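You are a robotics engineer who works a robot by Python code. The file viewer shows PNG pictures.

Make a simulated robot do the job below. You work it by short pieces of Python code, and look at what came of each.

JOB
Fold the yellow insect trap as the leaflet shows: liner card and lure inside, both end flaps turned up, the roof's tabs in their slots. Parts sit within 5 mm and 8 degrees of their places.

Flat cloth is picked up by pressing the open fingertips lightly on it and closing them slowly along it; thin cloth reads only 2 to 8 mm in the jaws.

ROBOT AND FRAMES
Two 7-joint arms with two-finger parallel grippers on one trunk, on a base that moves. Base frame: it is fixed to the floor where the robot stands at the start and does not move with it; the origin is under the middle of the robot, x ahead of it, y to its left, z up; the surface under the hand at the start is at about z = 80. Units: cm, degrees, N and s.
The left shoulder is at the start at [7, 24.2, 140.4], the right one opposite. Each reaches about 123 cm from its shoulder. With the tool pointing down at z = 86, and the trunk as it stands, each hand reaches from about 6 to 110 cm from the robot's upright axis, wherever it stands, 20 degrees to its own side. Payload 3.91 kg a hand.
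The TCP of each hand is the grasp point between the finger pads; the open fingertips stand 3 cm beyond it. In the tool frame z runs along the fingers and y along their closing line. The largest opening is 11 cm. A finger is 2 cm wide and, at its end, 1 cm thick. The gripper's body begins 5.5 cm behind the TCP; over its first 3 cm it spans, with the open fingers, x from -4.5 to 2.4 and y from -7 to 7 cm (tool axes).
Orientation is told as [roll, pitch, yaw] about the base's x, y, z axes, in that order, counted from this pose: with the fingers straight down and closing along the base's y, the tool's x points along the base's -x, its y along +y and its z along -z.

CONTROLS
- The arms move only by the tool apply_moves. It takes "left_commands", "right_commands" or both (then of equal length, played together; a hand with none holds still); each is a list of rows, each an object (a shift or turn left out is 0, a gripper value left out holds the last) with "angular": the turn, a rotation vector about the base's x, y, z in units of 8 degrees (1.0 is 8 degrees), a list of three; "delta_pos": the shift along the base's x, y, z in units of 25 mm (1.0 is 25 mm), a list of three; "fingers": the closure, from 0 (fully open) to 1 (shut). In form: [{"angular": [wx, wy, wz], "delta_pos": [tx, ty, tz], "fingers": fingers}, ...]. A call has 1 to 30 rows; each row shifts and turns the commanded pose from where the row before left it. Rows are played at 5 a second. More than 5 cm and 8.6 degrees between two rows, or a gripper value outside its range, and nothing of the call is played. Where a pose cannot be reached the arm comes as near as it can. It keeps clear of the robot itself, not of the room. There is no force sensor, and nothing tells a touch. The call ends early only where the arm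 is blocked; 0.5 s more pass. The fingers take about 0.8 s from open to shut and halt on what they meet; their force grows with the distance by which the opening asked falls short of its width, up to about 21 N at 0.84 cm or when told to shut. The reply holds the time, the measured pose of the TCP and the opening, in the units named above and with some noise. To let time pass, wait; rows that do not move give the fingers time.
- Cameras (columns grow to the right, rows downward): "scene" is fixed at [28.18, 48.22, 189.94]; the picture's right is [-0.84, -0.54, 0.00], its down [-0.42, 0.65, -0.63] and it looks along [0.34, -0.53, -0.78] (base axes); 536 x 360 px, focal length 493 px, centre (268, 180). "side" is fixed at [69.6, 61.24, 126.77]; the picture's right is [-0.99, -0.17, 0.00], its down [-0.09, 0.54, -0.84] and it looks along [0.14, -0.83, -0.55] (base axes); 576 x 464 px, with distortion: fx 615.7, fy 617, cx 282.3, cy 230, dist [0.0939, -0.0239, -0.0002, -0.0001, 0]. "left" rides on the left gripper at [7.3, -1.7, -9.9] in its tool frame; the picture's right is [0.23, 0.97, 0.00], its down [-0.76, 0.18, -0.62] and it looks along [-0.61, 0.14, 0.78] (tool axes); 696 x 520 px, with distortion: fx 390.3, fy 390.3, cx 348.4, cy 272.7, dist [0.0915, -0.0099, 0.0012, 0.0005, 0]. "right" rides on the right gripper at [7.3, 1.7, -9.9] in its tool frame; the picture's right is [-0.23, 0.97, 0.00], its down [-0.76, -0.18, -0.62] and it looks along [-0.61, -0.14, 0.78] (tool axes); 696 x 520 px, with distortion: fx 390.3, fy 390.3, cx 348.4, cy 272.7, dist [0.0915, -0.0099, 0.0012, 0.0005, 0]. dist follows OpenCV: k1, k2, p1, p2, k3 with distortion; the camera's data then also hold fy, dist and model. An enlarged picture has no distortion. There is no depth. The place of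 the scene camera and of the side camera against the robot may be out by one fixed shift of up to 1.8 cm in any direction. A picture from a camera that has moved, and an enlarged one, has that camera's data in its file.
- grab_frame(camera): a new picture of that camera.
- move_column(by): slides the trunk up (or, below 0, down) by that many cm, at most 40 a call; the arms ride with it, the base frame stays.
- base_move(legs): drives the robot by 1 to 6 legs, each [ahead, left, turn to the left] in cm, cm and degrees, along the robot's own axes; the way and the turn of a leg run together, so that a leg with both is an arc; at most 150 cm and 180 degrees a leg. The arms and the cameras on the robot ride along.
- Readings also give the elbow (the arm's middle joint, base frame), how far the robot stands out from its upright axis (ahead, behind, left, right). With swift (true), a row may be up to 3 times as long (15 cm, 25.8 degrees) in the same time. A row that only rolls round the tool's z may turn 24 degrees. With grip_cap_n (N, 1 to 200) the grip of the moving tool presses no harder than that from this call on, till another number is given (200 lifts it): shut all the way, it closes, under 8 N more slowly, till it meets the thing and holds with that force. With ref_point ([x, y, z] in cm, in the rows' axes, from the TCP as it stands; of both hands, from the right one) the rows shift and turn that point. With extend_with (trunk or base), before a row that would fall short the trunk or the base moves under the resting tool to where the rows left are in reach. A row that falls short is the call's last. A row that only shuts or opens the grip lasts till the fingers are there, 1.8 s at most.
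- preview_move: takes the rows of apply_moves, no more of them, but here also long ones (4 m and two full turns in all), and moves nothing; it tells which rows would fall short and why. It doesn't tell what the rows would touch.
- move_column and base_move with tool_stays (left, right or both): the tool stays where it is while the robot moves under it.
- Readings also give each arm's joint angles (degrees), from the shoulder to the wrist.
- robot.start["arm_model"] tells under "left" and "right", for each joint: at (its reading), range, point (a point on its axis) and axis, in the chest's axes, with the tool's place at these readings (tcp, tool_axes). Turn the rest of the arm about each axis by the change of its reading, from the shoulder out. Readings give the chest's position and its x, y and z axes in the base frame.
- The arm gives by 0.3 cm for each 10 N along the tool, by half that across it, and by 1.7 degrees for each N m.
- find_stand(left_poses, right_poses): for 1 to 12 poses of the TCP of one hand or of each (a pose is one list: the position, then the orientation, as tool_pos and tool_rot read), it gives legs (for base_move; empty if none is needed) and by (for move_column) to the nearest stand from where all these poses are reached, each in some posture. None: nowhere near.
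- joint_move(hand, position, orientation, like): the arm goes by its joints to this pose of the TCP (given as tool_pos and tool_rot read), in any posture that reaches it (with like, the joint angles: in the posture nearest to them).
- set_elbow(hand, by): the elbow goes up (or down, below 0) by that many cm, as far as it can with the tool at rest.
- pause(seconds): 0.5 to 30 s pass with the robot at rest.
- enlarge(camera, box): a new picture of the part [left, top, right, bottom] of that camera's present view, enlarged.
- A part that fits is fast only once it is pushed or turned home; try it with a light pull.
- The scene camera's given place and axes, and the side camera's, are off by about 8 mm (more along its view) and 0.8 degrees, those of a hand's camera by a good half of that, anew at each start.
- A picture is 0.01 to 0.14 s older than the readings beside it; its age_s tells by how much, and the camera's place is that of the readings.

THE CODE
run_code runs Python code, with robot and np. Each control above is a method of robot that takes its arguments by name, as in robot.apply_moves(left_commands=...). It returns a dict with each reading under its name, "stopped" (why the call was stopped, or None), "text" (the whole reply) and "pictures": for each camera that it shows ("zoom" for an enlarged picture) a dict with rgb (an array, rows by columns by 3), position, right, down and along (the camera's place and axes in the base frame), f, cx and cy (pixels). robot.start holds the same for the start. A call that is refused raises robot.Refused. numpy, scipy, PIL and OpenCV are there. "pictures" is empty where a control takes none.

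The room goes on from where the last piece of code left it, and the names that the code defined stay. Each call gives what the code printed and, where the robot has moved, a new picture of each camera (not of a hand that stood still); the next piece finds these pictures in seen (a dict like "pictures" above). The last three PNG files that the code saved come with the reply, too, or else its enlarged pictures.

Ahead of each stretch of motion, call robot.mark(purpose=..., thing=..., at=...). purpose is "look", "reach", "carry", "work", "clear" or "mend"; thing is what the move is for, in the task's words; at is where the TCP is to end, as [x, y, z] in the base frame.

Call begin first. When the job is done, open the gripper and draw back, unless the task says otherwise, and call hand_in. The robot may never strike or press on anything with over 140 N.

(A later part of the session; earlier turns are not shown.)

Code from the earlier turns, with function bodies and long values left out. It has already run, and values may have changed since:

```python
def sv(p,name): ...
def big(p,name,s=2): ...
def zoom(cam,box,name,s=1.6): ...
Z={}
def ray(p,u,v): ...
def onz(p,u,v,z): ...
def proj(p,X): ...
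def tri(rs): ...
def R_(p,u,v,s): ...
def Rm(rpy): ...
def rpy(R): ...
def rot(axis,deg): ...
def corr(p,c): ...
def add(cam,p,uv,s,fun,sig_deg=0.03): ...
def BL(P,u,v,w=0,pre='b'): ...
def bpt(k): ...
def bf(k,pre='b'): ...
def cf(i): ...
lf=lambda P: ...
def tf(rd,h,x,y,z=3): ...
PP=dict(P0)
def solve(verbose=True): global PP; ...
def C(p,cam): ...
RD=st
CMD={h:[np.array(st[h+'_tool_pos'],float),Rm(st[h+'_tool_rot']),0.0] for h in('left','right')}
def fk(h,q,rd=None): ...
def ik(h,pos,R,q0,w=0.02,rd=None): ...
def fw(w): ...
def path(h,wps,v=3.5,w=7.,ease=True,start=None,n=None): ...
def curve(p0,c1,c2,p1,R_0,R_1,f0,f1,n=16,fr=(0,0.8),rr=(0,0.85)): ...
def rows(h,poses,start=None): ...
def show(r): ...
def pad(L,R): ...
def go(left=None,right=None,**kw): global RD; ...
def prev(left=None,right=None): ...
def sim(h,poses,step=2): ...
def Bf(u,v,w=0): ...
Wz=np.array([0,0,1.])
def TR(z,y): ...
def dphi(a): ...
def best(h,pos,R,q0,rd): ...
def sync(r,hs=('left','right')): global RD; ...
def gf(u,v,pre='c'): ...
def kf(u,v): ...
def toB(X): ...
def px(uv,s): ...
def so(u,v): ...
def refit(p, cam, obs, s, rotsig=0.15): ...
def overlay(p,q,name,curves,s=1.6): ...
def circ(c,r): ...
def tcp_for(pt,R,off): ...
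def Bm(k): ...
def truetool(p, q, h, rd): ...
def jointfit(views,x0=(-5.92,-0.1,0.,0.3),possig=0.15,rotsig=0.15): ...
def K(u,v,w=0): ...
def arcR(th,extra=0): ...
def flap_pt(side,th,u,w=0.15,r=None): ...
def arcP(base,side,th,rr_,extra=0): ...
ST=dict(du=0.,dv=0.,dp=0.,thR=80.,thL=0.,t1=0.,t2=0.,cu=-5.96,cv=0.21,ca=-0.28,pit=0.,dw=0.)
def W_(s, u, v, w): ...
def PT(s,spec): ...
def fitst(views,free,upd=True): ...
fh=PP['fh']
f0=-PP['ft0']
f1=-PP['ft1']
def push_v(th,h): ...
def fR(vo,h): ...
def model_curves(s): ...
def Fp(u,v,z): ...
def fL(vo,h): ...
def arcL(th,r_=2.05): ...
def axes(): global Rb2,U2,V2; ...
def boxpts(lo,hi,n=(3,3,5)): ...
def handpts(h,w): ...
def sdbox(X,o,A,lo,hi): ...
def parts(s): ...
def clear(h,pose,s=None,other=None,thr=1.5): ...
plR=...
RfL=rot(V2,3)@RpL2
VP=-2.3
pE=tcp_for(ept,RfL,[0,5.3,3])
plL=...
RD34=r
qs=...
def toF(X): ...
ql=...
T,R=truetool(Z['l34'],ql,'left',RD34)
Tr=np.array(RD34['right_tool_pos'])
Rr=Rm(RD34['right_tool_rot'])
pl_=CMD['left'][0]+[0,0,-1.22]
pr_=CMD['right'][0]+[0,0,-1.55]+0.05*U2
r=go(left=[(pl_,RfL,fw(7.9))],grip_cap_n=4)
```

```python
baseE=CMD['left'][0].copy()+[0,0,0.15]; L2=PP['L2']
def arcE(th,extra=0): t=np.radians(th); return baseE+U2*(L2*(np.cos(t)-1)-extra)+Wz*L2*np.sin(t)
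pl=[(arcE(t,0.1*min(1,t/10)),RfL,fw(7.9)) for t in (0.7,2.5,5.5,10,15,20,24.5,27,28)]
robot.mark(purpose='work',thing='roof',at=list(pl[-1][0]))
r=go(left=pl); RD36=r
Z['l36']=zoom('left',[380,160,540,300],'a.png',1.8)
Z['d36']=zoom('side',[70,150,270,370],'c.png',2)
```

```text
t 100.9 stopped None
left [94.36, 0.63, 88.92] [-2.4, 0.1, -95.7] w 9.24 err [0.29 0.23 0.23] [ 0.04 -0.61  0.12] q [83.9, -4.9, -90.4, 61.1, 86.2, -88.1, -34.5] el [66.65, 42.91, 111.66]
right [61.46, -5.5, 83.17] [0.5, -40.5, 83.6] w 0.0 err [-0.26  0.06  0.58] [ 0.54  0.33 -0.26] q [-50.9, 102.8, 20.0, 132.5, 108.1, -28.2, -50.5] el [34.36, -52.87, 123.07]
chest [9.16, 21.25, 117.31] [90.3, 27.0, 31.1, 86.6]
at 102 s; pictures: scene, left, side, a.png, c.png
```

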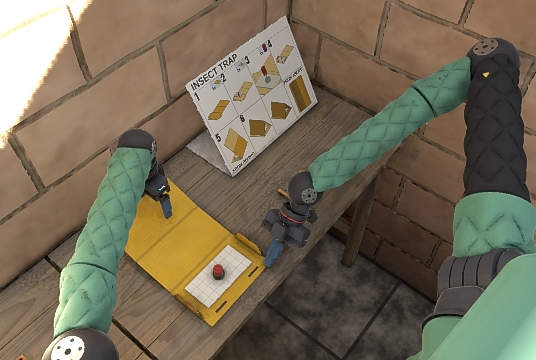

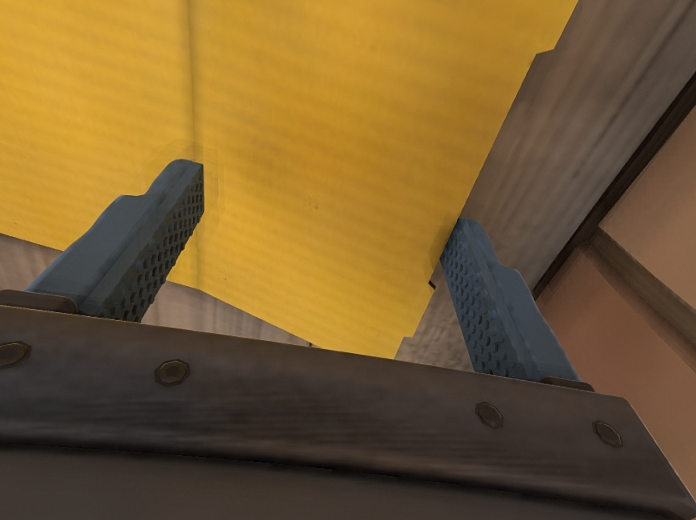

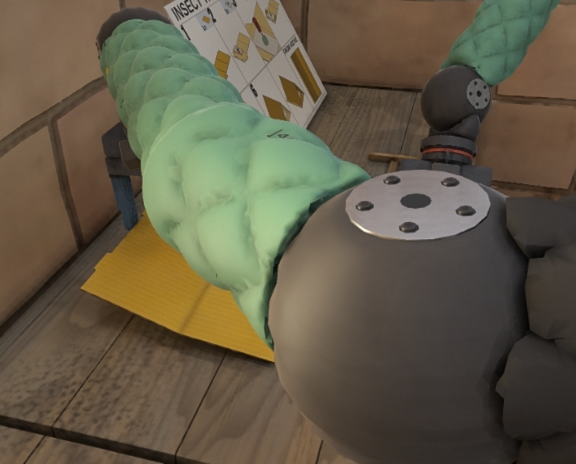

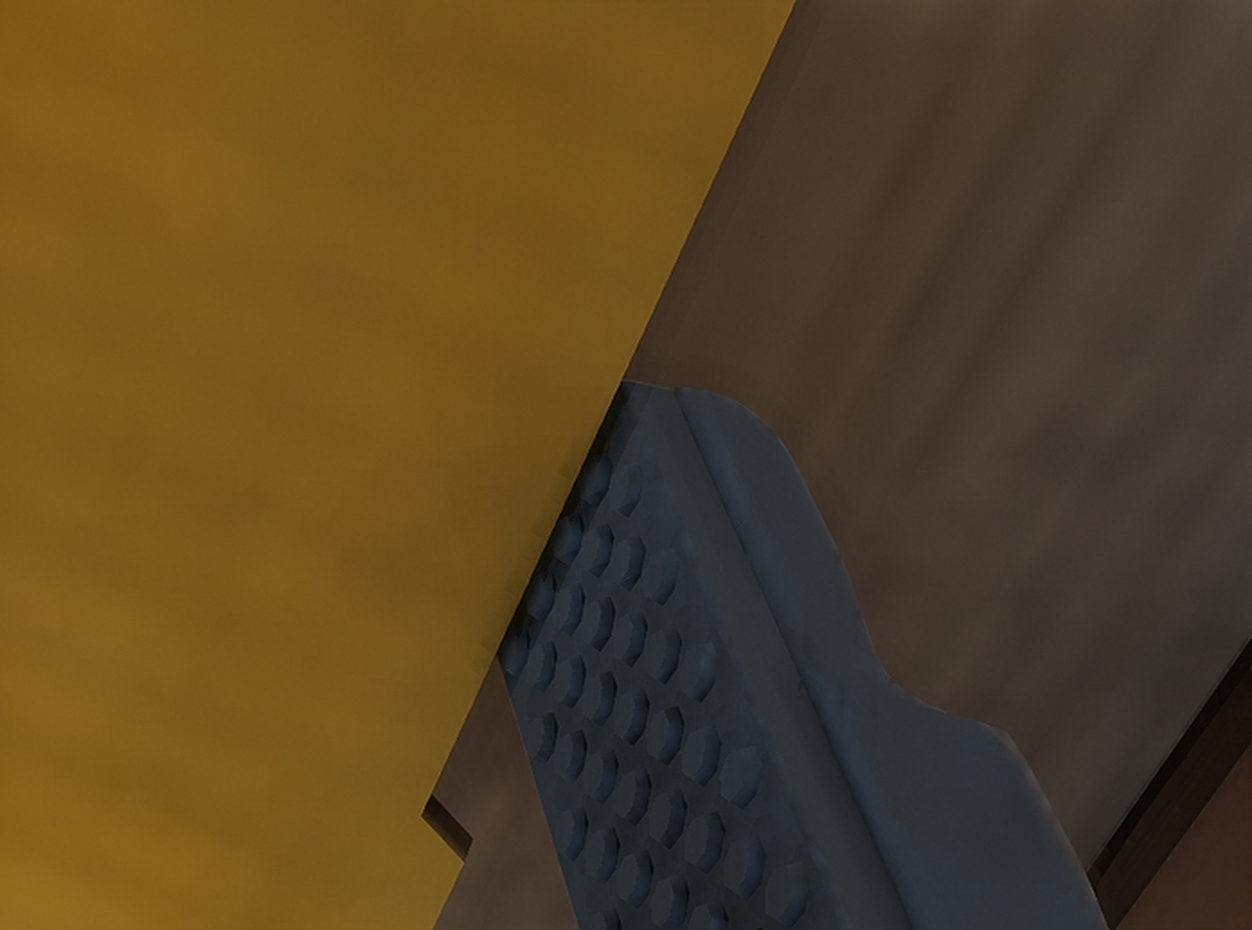

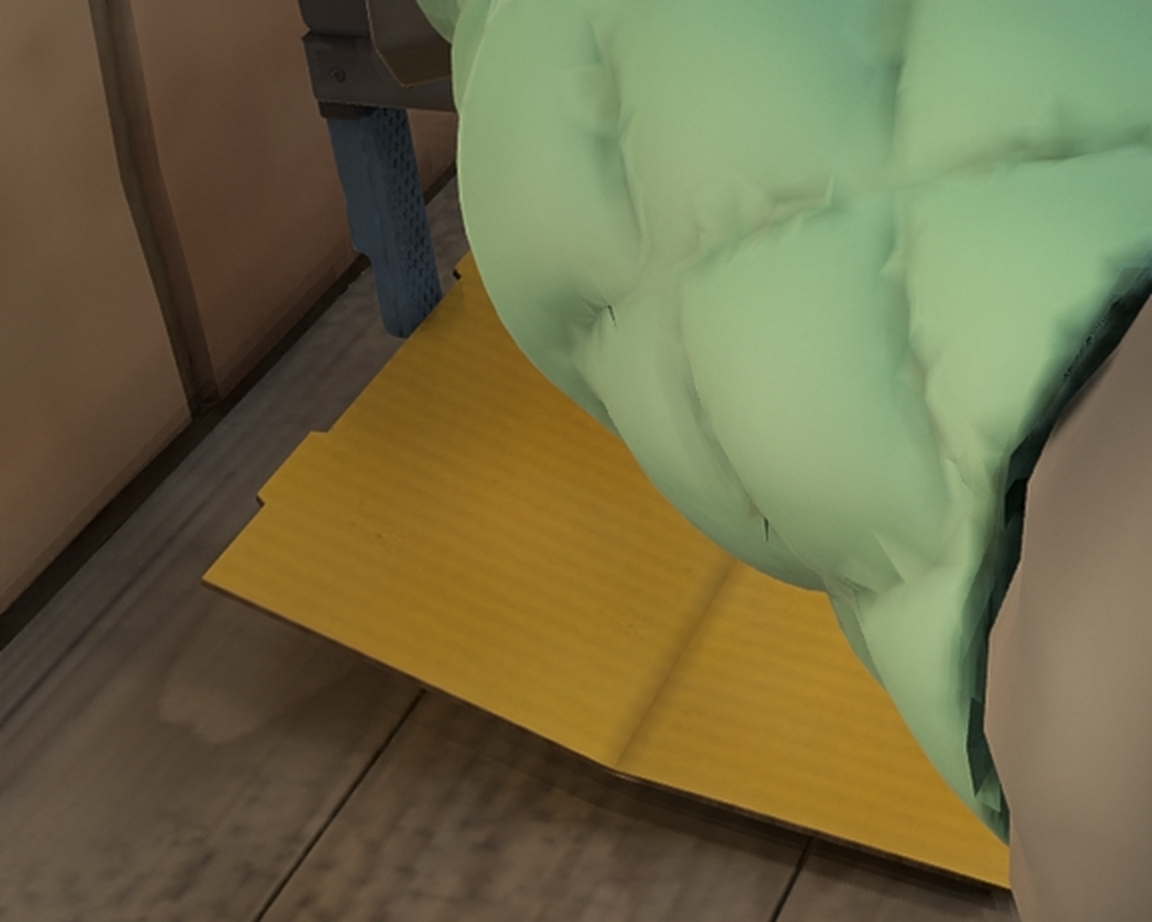

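```python
import inspect
print(RD)
print(ST)
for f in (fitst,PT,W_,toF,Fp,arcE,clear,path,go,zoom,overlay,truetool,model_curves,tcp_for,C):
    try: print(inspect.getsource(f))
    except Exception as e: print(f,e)
from PIL import Image
a=robot.grab_frame(camera='scene')['pictures']['scene']
b=robot.grab_frame(camera='side')['pictures']['side']
c=robot.grab_frame(camera='right')['pictures']['right']
Image.fromarray(a['rgb']).resize((1072,720),Image.LANCZOS).save('a.png')
Image.fromarray(b['rgb']).resize((1152,928),Image.LANCZOS).save('b.png')
Image.fromarray(c['rgb']).resize((1044,780),Image.LANCZOS).save('c.png')
```

```text
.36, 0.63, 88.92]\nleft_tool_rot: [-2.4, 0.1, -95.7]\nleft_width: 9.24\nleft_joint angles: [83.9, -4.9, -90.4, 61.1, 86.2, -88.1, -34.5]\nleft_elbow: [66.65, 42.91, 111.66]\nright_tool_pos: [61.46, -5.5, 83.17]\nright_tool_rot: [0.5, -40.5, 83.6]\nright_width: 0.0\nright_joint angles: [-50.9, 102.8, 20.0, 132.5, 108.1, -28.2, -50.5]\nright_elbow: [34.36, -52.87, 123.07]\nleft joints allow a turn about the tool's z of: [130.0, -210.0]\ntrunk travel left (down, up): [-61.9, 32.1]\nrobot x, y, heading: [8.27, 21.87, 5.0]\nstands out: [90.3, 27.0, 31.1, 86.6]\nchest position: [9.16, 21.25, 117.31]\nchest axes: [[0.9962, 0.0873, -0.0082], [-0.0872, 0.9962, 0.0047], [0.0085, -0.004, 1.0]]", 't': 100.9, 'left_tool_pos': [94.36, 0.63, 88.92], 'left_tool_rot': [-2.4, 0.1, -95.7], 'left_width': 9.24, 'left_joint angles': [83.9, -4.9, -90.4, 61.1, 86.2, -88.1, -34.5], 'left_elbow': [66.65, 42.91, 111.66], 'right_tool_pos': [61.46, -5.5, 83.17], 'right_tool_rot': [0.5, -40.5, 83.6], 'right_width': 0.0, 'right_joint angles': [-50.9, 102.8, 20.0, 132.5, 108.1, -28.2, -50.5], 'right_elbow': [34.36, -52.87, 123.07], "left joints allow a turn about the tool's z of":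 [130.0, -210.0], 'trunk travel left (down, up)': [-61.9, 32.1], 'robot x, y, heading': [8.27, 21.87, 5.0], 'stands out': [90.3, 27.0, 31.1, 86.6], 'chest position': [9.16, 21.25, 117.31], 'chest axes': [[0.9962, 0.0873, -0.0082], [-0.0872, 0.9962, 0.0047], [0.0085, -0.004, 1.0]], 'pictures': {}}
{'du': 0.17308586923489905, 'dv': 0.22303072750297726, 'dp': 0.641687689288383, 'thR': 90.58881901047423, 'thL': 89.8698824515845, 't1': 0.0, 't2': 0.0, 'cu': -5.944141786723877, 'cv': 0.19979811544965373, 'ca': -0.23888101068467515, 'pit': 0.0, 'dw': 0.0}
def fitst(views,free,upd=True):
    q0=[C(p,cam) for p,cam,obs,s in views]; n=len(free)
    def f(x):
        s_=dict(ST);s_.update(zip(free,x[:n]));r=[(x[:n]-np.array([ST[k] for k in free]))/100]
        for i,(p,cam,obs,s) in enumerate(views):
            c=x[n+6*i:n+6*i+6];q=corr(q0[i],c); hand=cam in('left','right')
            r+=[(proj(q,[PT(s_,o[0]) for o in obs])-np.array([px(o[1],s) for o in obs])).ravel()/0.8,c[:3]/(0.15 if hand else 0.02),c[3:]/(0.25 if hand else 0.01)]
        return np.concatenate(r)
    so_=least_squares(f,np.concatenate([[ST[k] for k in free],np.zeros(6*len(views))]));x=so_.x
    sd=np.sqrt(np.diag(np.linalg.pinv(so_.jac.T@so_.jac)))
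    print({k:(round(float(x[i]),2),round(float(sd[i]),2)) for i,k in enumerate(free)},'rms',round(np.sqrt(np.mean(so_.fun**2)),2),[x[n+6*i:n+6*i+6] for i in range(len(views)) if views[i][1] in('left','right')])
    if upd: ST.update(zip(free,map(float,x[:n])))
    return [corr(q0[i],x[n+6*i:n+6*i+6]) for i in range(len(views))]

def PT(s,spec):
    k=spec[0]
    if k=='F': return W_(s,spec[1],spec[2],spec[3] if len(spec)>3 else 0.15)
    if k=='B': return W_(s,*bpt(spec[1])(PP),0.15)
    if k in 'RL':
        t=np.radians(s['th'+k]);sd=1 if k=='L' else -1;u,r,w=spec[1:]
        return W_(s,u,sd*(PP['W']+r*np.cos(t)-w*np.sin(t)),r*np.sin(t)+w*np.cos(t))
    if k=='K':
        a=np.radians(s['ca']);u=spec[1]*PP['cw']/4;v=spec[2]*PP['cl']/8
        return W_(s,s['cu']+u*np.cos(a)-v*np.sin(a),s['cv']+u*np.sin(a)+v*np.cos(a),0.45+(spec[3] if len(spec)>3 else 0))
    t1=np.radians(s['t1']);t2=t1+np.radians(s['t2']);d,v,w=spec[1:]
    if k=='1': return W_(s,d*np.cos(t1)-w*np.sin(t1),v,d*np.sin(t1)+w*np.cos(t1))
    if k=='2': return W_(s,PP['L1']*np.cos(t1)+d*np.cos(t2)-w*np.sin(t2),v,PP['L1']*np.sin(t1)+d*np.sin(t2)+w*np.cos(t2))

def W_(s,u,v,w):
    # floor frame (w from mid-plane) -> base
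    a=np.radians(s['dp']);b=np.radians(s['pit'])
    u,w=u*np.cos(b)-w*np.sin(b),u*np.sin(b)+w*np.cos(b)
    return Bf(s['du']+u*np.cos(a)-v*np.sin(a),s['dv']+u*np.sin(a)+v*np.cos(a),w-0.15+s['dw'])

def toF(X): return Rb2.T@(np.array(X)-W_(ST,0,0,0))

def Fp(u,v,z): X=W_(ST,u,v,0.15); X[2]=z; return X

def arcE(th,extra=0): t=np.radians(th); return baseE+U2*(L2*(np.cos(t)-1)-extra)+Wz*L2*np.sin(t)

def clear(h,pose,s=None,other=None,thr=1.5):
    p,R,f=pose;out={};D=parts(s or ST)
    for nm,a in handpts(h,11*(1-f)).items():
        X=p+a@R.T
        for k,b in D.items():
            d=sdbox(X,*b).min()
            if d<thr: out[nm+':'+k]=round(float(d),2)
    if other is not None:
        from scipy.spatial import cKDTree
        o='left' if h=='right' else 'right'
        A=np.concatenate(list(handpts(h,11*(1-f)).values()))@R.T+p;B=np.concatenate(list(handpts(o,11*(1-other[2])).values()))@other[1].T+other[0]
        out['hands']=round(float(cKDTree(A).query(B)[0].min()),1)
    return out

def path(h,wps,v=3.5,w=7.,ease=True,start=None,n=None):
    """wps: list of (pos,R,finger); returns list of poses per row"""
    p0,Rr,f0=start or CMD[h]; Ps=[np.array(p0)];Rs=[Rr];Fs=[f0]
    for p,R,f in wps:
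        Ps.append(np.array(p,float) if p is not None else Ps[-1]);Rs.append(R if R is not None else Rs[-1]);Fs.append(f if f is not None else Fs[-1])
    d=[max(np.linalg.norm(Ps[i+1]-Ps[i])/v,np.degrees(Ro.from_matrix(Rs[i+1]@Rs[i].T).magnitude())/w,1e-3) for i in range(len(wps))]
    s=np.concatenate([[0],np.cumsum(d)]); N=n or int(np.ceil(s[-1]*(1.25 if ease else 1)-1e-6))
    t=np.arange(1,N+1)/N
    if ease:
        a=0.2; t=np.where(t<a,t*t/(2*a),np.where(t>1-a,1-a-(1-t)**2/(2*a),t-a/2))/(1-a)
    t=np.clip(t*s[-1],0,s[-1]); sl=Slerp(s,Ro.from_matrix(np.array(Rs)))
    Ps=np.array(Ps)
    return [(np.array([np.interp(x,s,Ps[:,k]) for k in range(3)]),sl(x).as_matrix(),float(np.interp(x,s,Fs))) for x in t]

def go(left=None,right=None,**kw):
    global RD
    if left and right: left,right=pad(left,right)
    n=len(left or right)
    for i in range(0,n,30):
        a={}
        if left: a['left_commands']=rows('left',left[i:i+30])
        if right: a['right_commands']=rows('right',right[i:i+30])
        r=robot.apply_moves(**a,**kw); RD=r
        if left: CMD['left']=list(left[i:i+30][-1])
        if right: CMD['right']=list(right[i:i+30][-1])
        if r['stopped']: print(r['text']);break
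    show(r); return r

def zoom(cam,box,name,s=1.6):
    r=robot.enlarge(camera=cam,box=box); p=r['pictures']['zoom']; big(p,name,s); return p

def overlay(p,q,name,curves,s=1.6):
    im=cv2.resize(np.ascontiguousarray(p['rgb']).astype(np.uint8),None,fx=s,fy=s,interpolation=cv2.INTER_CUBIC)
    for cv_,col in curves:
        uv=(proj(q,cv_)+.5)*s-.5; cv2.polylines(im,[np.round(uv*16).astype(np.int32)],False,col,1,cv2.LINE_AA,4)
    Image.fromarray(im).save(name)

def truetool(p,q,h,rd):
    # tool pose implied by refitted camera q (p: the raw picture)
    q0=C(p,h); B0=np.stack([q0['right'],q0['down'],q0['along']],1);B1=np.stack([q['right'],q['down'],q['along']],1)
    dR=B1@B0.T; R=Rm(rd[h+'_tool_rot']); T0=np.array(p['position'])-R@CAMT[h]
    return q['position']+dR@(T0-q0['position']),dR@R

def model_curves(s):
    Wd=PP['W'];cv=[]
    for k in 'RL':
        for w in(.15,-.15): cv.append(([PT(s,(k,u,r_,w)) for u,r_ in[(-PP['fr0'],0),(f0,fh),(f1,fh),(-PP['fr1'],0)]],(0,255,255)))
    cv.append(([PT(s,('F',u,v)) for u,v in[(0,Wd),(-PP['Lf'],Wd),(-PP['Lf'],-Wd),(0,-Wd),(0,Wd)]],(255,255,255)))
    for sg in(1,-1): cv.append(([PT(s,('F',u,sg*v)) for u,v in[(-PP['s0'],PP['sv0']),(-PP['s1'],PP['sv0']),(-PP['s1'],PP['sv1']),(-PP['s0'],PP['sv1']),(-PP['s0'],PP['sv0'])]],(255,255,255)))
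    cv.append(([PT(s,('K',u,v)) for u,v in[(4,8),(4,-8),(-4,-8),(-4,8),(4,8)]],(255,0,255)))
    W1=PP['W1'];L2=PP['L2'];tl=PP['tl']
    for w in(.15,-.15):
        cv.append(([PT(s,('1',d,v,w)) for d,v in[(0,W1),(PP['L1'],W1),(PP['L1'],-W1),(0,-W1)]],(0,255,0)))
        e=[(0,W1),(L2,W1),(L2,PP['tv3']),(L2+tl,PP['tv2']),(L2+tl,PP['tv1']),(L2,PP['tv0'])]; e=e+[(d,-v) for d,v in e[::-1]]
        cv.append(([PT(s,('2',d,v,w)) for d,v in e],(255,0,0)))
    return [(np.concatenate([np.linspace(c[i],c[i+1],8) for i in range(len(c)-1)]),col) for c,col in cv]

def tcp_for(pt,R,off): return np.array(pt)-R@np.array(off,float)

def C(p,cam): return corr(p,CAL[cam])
at 104 s; pictures: a.png, b.png, c.png
```

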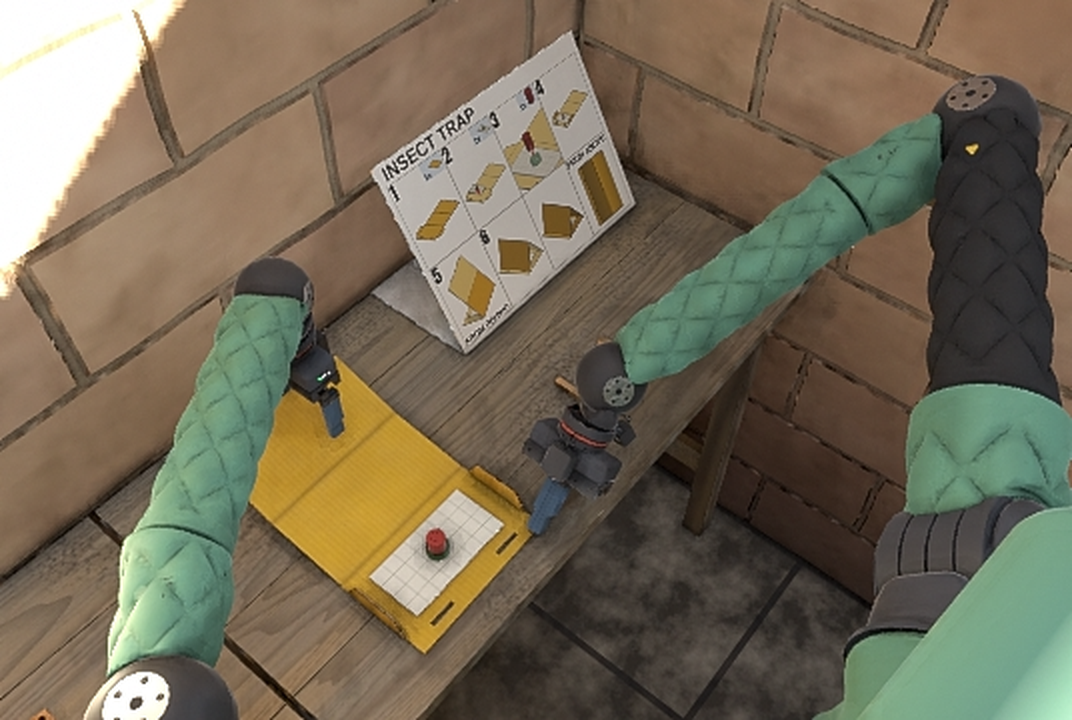

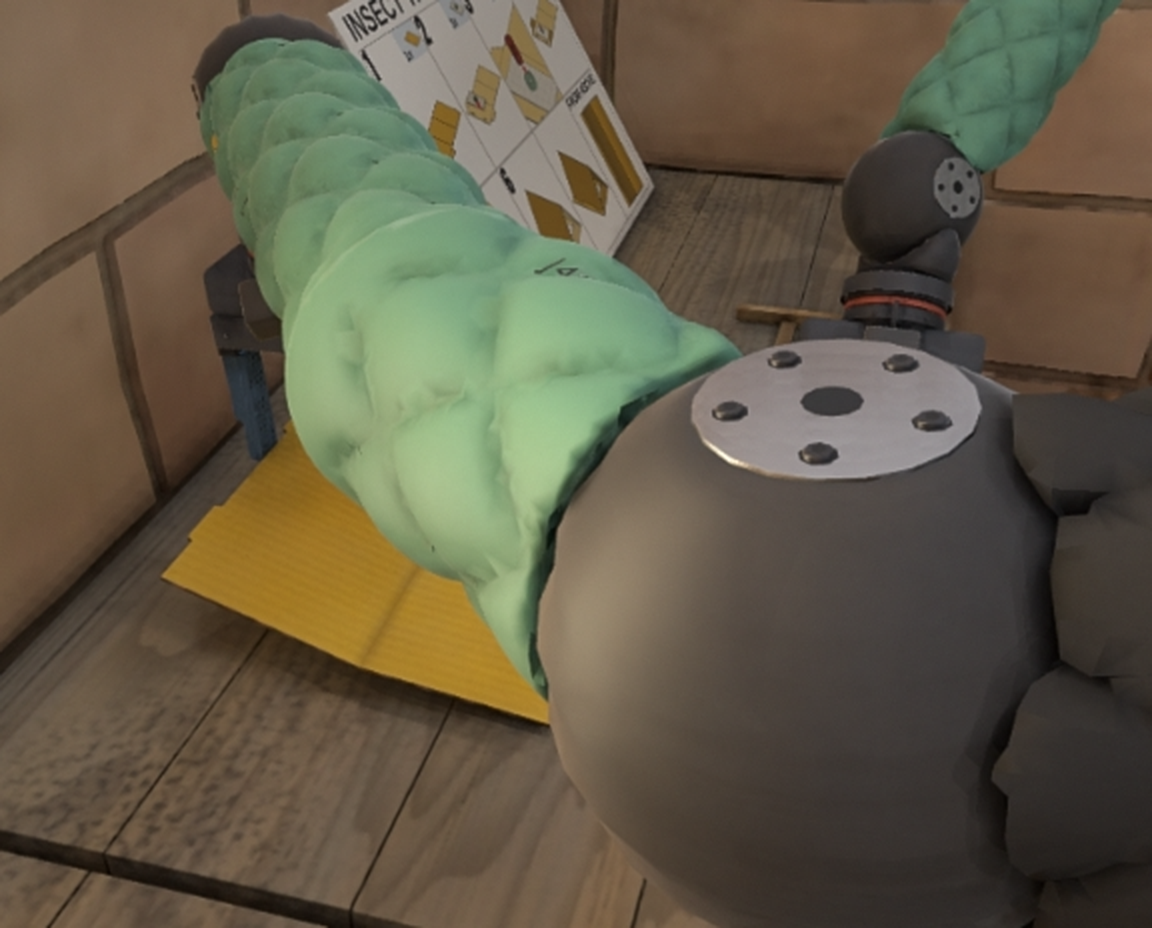

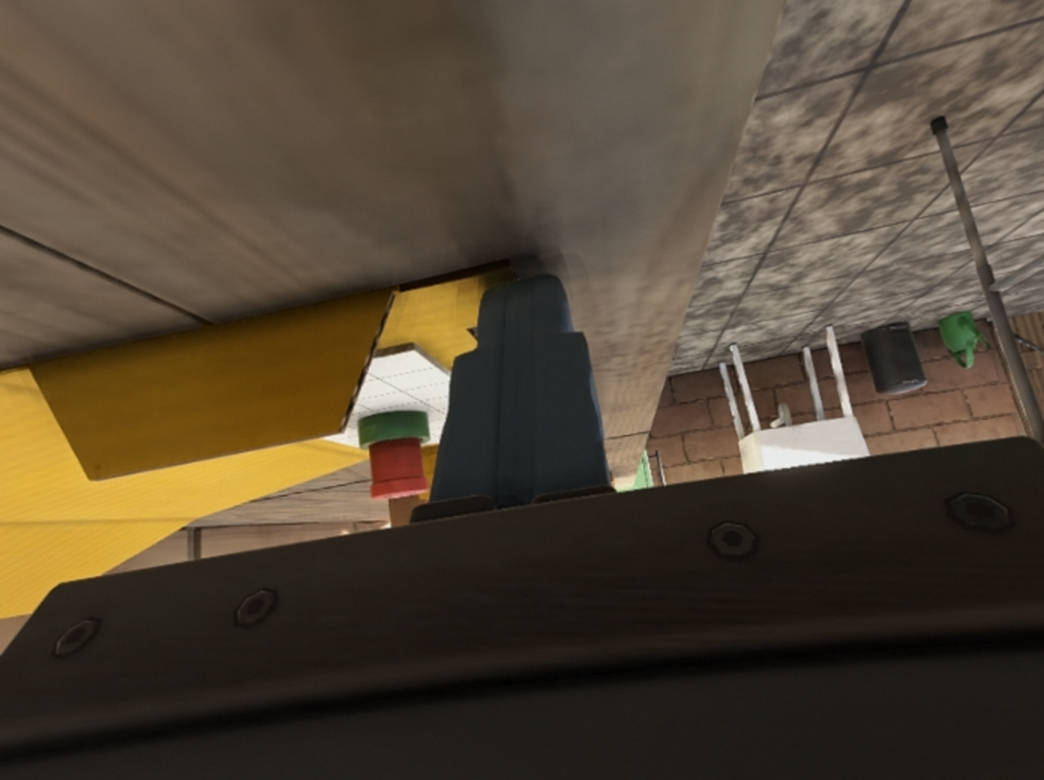

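```python
Z['s37']=zoom('scene',[110,160,290,340],'a.png',2.5)
Z['d37']=zoom('side',[60,160,300,380],'b.png',2)
Z['r37']=zoom('right',[200,130,420,350],'c.png',1.6)
print(PP, Z['s37']['rgb'].shape, Z['d37']['rgb'].shape, Z['r37']['rgb'].shape)
```

```text
{'zt': np.float64(80.09521019631622), 'bx': np.float64(76.39197701464632), 'by': np.float64(4.2832415328400195), 'ba': np.float64(-6.39640092492962), 'zc': np.float64(81.35240980847664), 'cx': np.float64(67.2249323338714), 'cy': np.float64(-29.823820261139872), 'ca': np.float64(-3.422396860886642), 'Lf': np.float64(13.603671387289689), 'L1': np.float64(12.01615714985136), 'L2': np.float64(11.784434975221588), 'W': np.float64(11.064363478989655), 'W1': np.float64(11.023138732864123), 'fh': np.float64(3.1699698538711054), 'fr0': np.float64(1.2169740647221616), 'fr1': np.float64(10.781700071343293), 'ft0': np.float64(2.88729469084854), 'ft1': np.float64(9.052250324029929), 's0': np.float64(11.604172696141363), 's1': np.float64(12.217936303390118), 'sv0': np.float64(4.1549151378975635), 'sv1': np.float64(7.841586241231369), 'tl': np.float64(0.35861599835751806), 'tv0': np.float64(4.283705780233743), 'tv1': np.float64(4.488886751729006), 'tv2': np.float64(7.521274647271563), 'tv3': np.float64(7.713576097159751), 'cw': np.float64(3.983885215080727), 'cl': np.float64(7.97903143283131), 'lx': np.float64(70.5876969381366), 'ly': np.float64(-63.51120588087753), 'lz': np.float64(83.20742426679367), 'pw': np.float64(0.9712396123155204), 'kx': np.float64(70.17157002024018), 'ky': np.float64(4.860615761391027), 'kz': np.float64(81.56276355128277), 'ka': np.float64(-6.0787398495467215)} (360, 536, 3) (461, 576, 3) (517, 696, 3)
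at 108 s; pictures: a.png, b.png, c.png
```

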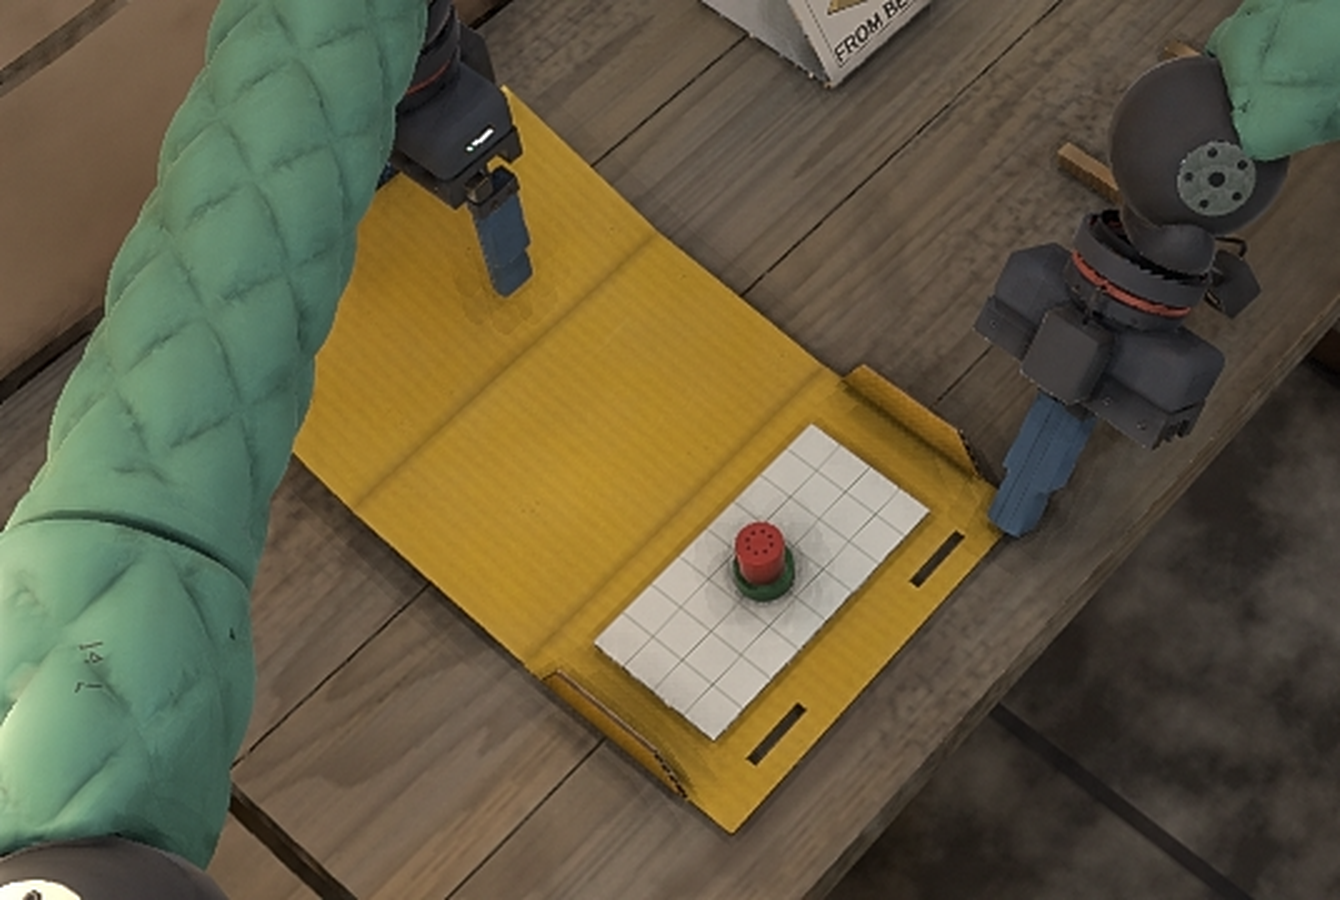

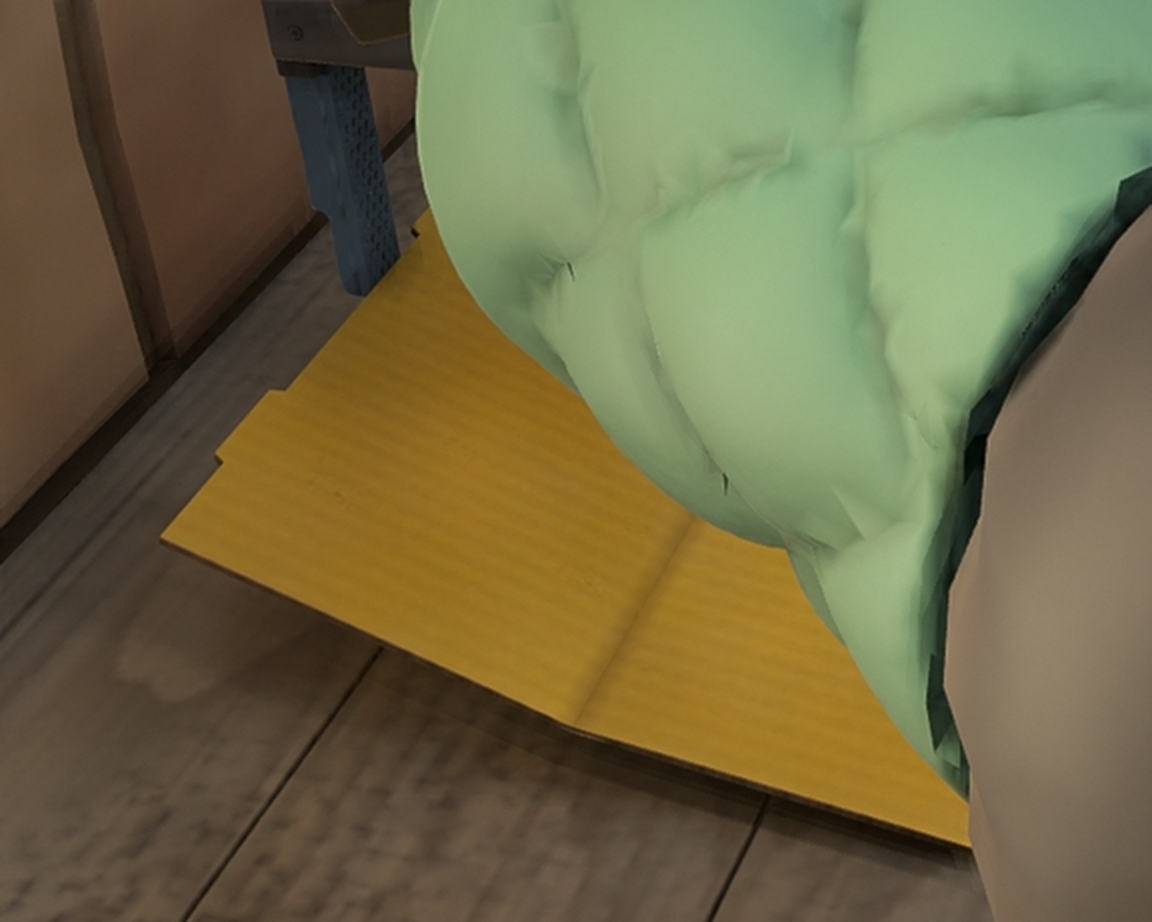

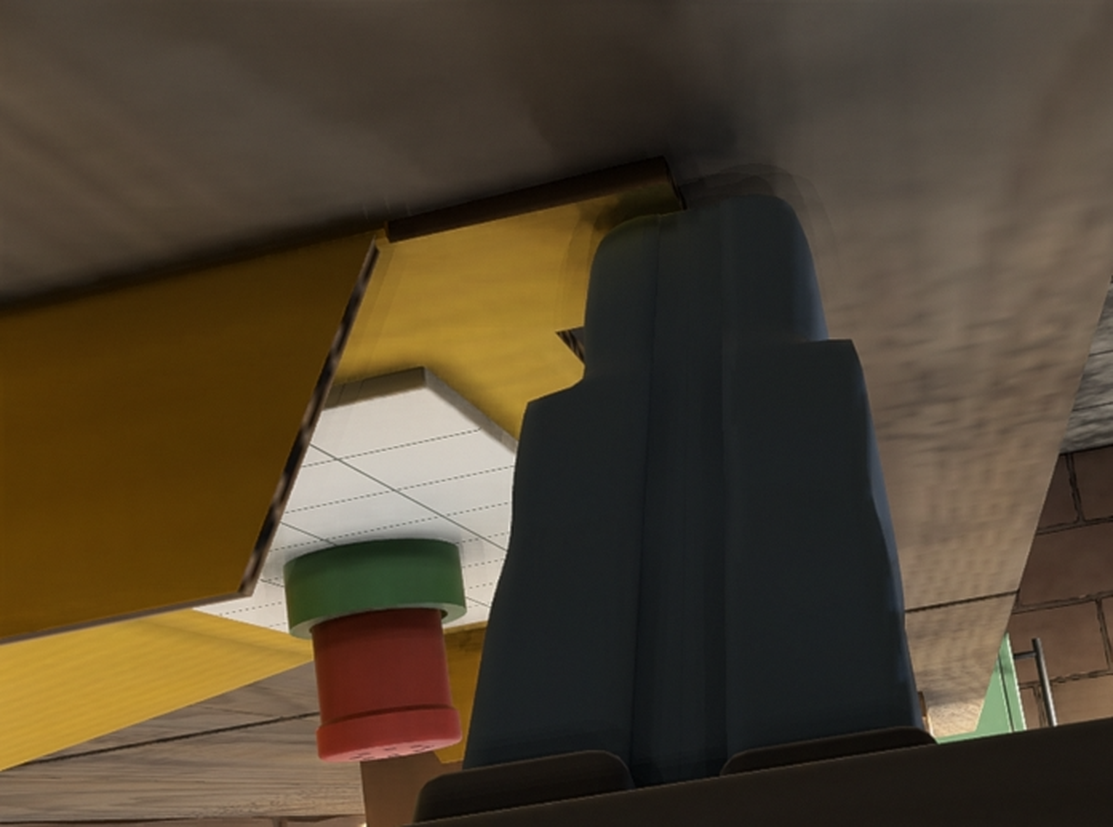

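```python
W1=PP['W1'];Wd=PP['W']
ST['t1']=8;ST['t2']=15
obsS=[(('F',-PP['Lf'],Wd),(732,832)),(('F',-PP['s0'],PP['sv1']),(747,757)),(('F',-PP['s1'],PP['sv1']),(755,765)),(('F',-PP['s0'],PP['sv0']),(798,703)),(('F',-PP['s1'],PP['sv0']),(806,710)),
(('F',-PP['s0'],-PP['sv0']),(910,581)),(('F',-PP['s1'],-PP['sv0']),(919,588)),(('F',-PP['s0'],-PP['sv1']),(956,531)),(('F',-PP['s1'],-PP['sv1']),(965,538)),
(('2',L2,-W1,.15),(505,86)),(('2',0,-W1,.15),(657,231)),(('2',0,W1,.15),(354,506)),
(('K',4,8),(594,643)),(('K',4,-8),(812,424)),(('K',-4,-8),(929,511)),(('K',-4,8),(714,738))]
obsD=[(('2',L2,W1,.15),(161,537)),(('2',0,W1,.15),(574,726)),(('2',L2+PP['tl'],PP['tv2'],.15),(215,457)),(('2',L2+PP['tl'],PP['tv1'],.15),(269,391)),(('2',L2,PP['tv0'],.15),(286,391)),(('2',L2+PP['tl'],-PP['tv1'],.15),(412,228))]
qs=fitst([(Z['s37'],'scene',obsS,2.5),(Z['d37'],'side',obsD,2)],['du','dv','dp','t1','t2','cu','cv','ca','pit'])
overlay(Z['s37'],qs[0],'a.png',model_curves(ST),2.5);overlay(Z['d37'],qs[1],'b.png',model_curves(ST),2)
print('edge',PT(ST,('2',L2,VP,0)),toF(PT(ST,('2',L2,VP,0))))
R=Rm(RD['left_tool_rot']);tip=np.array(RD['left_tool_pos'])+R@[0,9.24/2,3];print('tip',tip,toF(tip), CMD['left'])
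```

```text
{'du': (-0.03, 0.05), 'dv': (0.09, 0.07), 'dp': (0.8, 0.1), 't1': (7.83, 1.23), 't2': (10.72, 0.75), 'cu': (-5.94, 0.06), 'cv': (0.25, 0.06), 'ca': (-0.13, 0.35), 'pit': (0.96, 0.83)} rms 0.49 []
edge [99.02 -0.16 85.72] [22.99 -2.24  5.77]
tip [98.83  0.19 85.73] [22.76 -1.91  5.78] [array([94.07,  0.4 , 88.69]), array([[ 0.1 ,  0.99, -0.05],
       [ 0.99, -0.1 ,  0.01],
       [ 0.  , -0.05, -1.  ]]), 0.28181818181818175]
at 108 s; pictures: a.png, b.png
```

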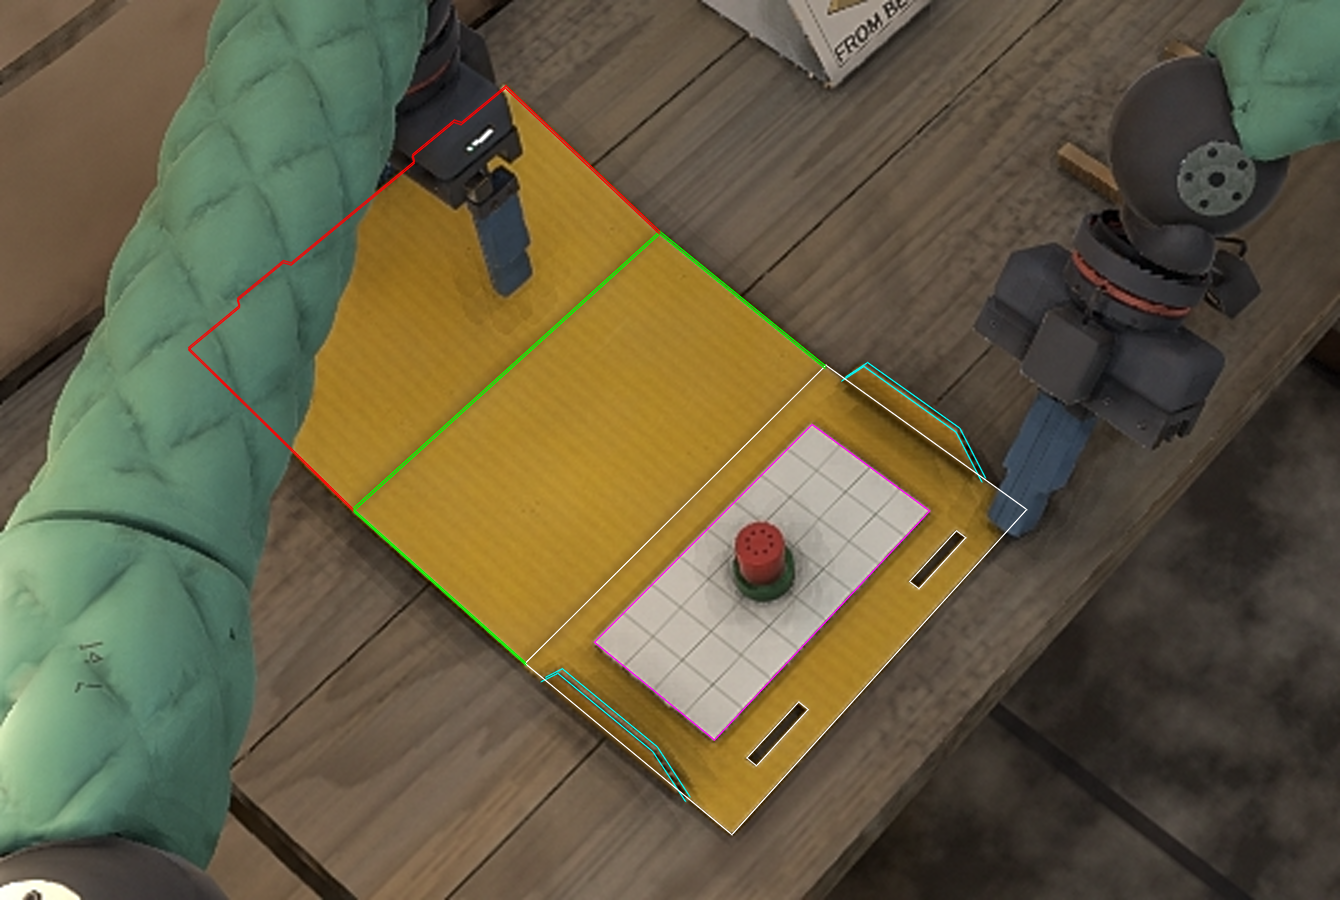

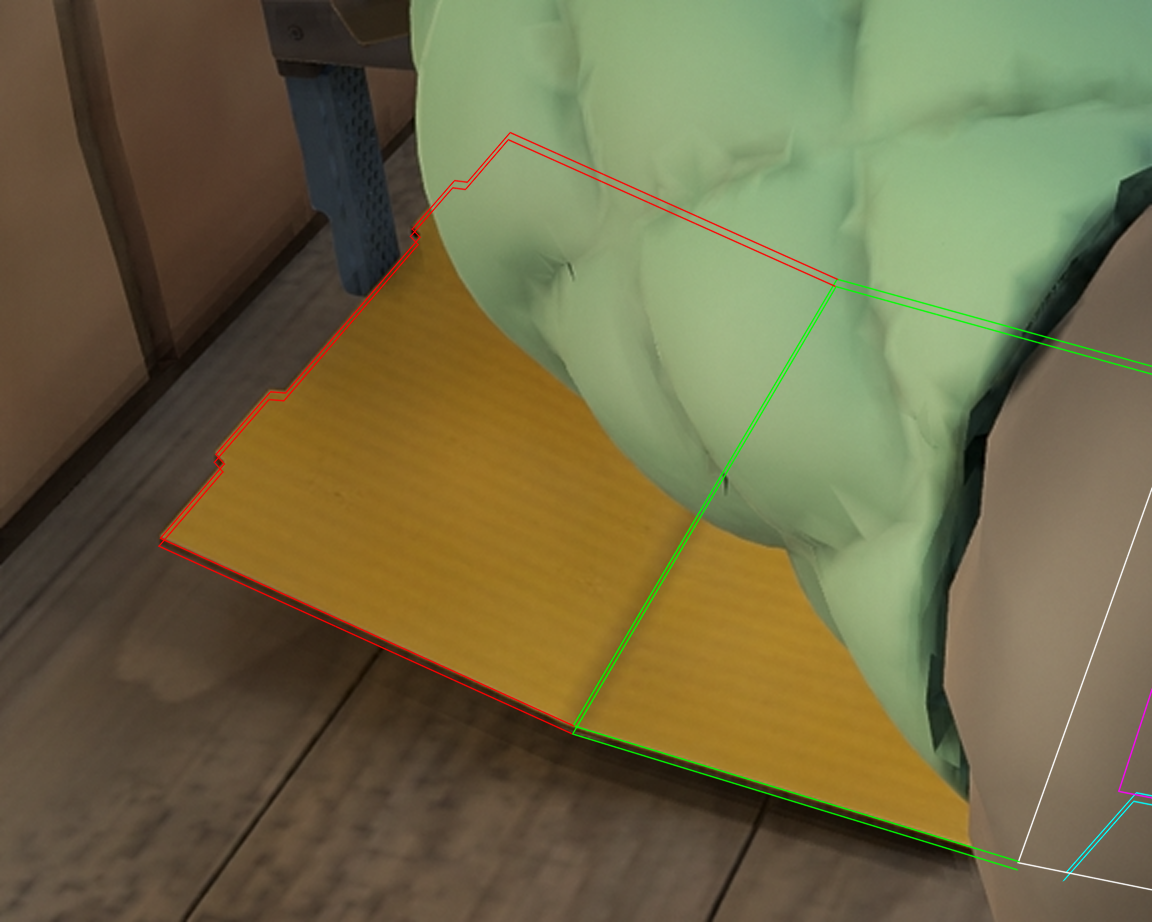

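```python
ST['t1']+=ST['pit'];ST['pit']=0.;axes()
def S_(t1,t2): s=dict(ST);s['t1']=t1;s['t2']=t2;return s
def Ral(al): return rot(V2,al-3)@RfL
def contact(t1,t2,o,al,w,v=VP):
    s=S_(t1,t2);R=Ral(al)
    if t1+t2+al<90: return tcp_for(PT(s,('2',L2,v,-.15)),R,(0,w/2,3-o)),R
    return tcp_for(PT(s,('2',L2-o,v,-.15)),R,(0,w/2,3)),R
p0,_=contact(ST['t1'],ST['t2'],0.3,3,9.24); offA=CMD['left'][0]-p0; print('off',Rb2.T@offA)
N=18
tt=np.arange(1,N+1)/N;a=0.2; tt=np.where(tt<a,tt*tt/(2*a),np.where(tt>1-a,1-a-(1-tt)**2/(2*a),tt-a/2))/(1-a)
PA=[]
for t in tt:
    t1=ST['t1']+(41-ST['t1'])*t; t2=ST['t2']+(44-ST['t2'])*t
    o=np.interp(t1,[10,25,41],[0.3,0.5,2.6]); al=np.interp(t1,[9,28],[3,15]); w=np.interp(t,[0,0.03,1],[9.24,8.3,8.1])
    p,R=contact(t1,t2,o,al,w); PA.append((p+offA,R,fw(7.9)))
    print(round(t1),round(t2),toF(p+offA).round(1),clear('left',PA[-1],S_(t1,t2),thr=2.0))
sim('left',PA,3)
print([j['range'] for j in robot.start['arm_model']['left']['joints']] if 'joints' in robot.start['arm_model']['left'] else robot.start['arm_model']['left'].keys())
prev(PA,None)
```

```text
off [-0.56  0.06  0.17]
9 11 [18.1 -2.2  8.9] {'f+:p2': -0.09}
10 12 [18.3 -2.2  9.5] {'f+:p2': -0.12}
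12 14 [18.  -2.2 10.5] {'f+:p2': -0.09}
14 16 [17.6 -2.2 11.8] {'f+:p2': -0.05}
16 18 [17.1 -2.2 13.1] {'f+:p2': -0.07}
18 20 [16.5 -2.2 14.4] {'f+:p2': -0.09}
20 23 [15.8 -2.2 15.6] {'f+:p2': -0.11}
23 25 [15.1 -2.2 16.7] {'f+:p2': -0.12}
25 27 [14.2 -2.2 17.8] {'f+:p2': -0.13}
27 30 [13.3 -2.2 18.6] {'f+:p2': -0.1}
29 32 [12.2 -2.2 19.3] {'f+:p2': -0.14}
32 34 [11.1 -2.2 19.8] {'f+:p2': -0.13}
34 37 [ 9.9 -2.2 20.3] {'f+:p2': -0.14}
36 39 [ 8.7 -2.2 20.7] {'f+:p2': -0.1}
38 41 [ 7.7 -2.2 20.9] {'f+:p2': -0.14}
40 43 [ 6.9 -2.2 21.1] {'f+:p2': -0.14}
41 44 [ 6.5 -2.2 21.1] {'f+:p2': -0.13}
41 44 [ 6.3 -2.2 21.1] {'f+:p2': -0.12}
0 [94.17  0.39 88.87] [ 83.  -6. -90.  57.  87. -88. -37.] 0.0 el [ 66.27  41.02 111.24]
3 [93.68  0.43 91.71] [ 85.  -7. -89.  57.  89. -92. -37.] 0.0 el [ 66.38  40.82 112.49]
6 [91.89  0.61 95.51] [ 86.  -6. -87.  58.  93. -97. -36.] 0.0 el [ 66.55  41.31 114.  ]
9 [89.4   0.85 98.55] [  87.   -5.  -85.   61.   97. -101.  -33.] 0.0 el [ 66.67  42.21 114.95]
12 [ 86.03   1.18 100.21] [  87.   -3.  -84.   68.   99. -101.  -29.] 0.0 el [ 66.8   44.45 115.32]
15 [ 83.04   1.48 101.  ] [  87.   -1.  -84.   74.   99. -101.  -25.] 0.0 el [ 66.83  46.22 115.36]
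17 [ 82.45   1.54 101.08] [  87.   -1.  -84.   75.  100. -101.  -24.] 0.0 el [ 66.82  46.53 115.34]
dict_keys(['at', 'range', 'point', 'axis', 'slides', 'tcp', 'tool_axes'])
every row is in reach
at 110 s; pictures: scene, side
```

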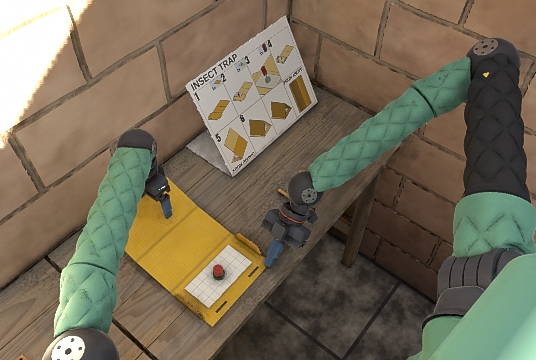

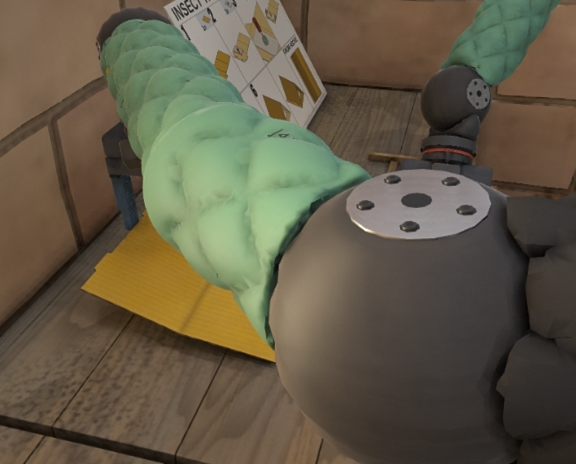

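```python
print(robot.start['arm_model']['left']['range'])
robot.mark(purpose='work',thing='roof',at=PA[-1][0].round(1).tolist())
go(left=PA,grip_cap_n=200); RD38=RD
Z['s38']=zoom('scene',[110,160,290,340],'a.png',2.5)
Z['d38']=zoom('side',[100,100,360,400],'b.png',2)
```

```text
[[-66.0, 170.0], [-23.0, 147.0], [-147.0, 147.0], [2.0, 144.0], [-164.0, 164.0], [-115.0, 115.0], [-172.0, 172.0]]
t 113.7 stopped None
left [82.42, 1.71, 101.3] [-15.0, 0.1, -95.6] w 7.88 err [-0.03  0.17  0.22] [ 0.14 -0.01  0.21] q [87.1, 0.1, -82.8, 77.3, 99.2, -101.9, -21.7] el [67.44, 47.91, 115.08]
right [61.56, -5.62, 83.22] [0.2, -40.6, 84.0] w 0.0 err [-0.16 -0.06  0.63] [ 0.61  0.09 -0.05] q [-51.1, 102.9, 20.2, 132.4, 108.4, -28.1, -50.9] el [34.36, -52.87, 123.07]
chest [9.17, 21.26, 117.28] [82.8, 27.0, 30.6, 86.6]
at 114 s; pictures: scene, left, side, a.png, b.png
```

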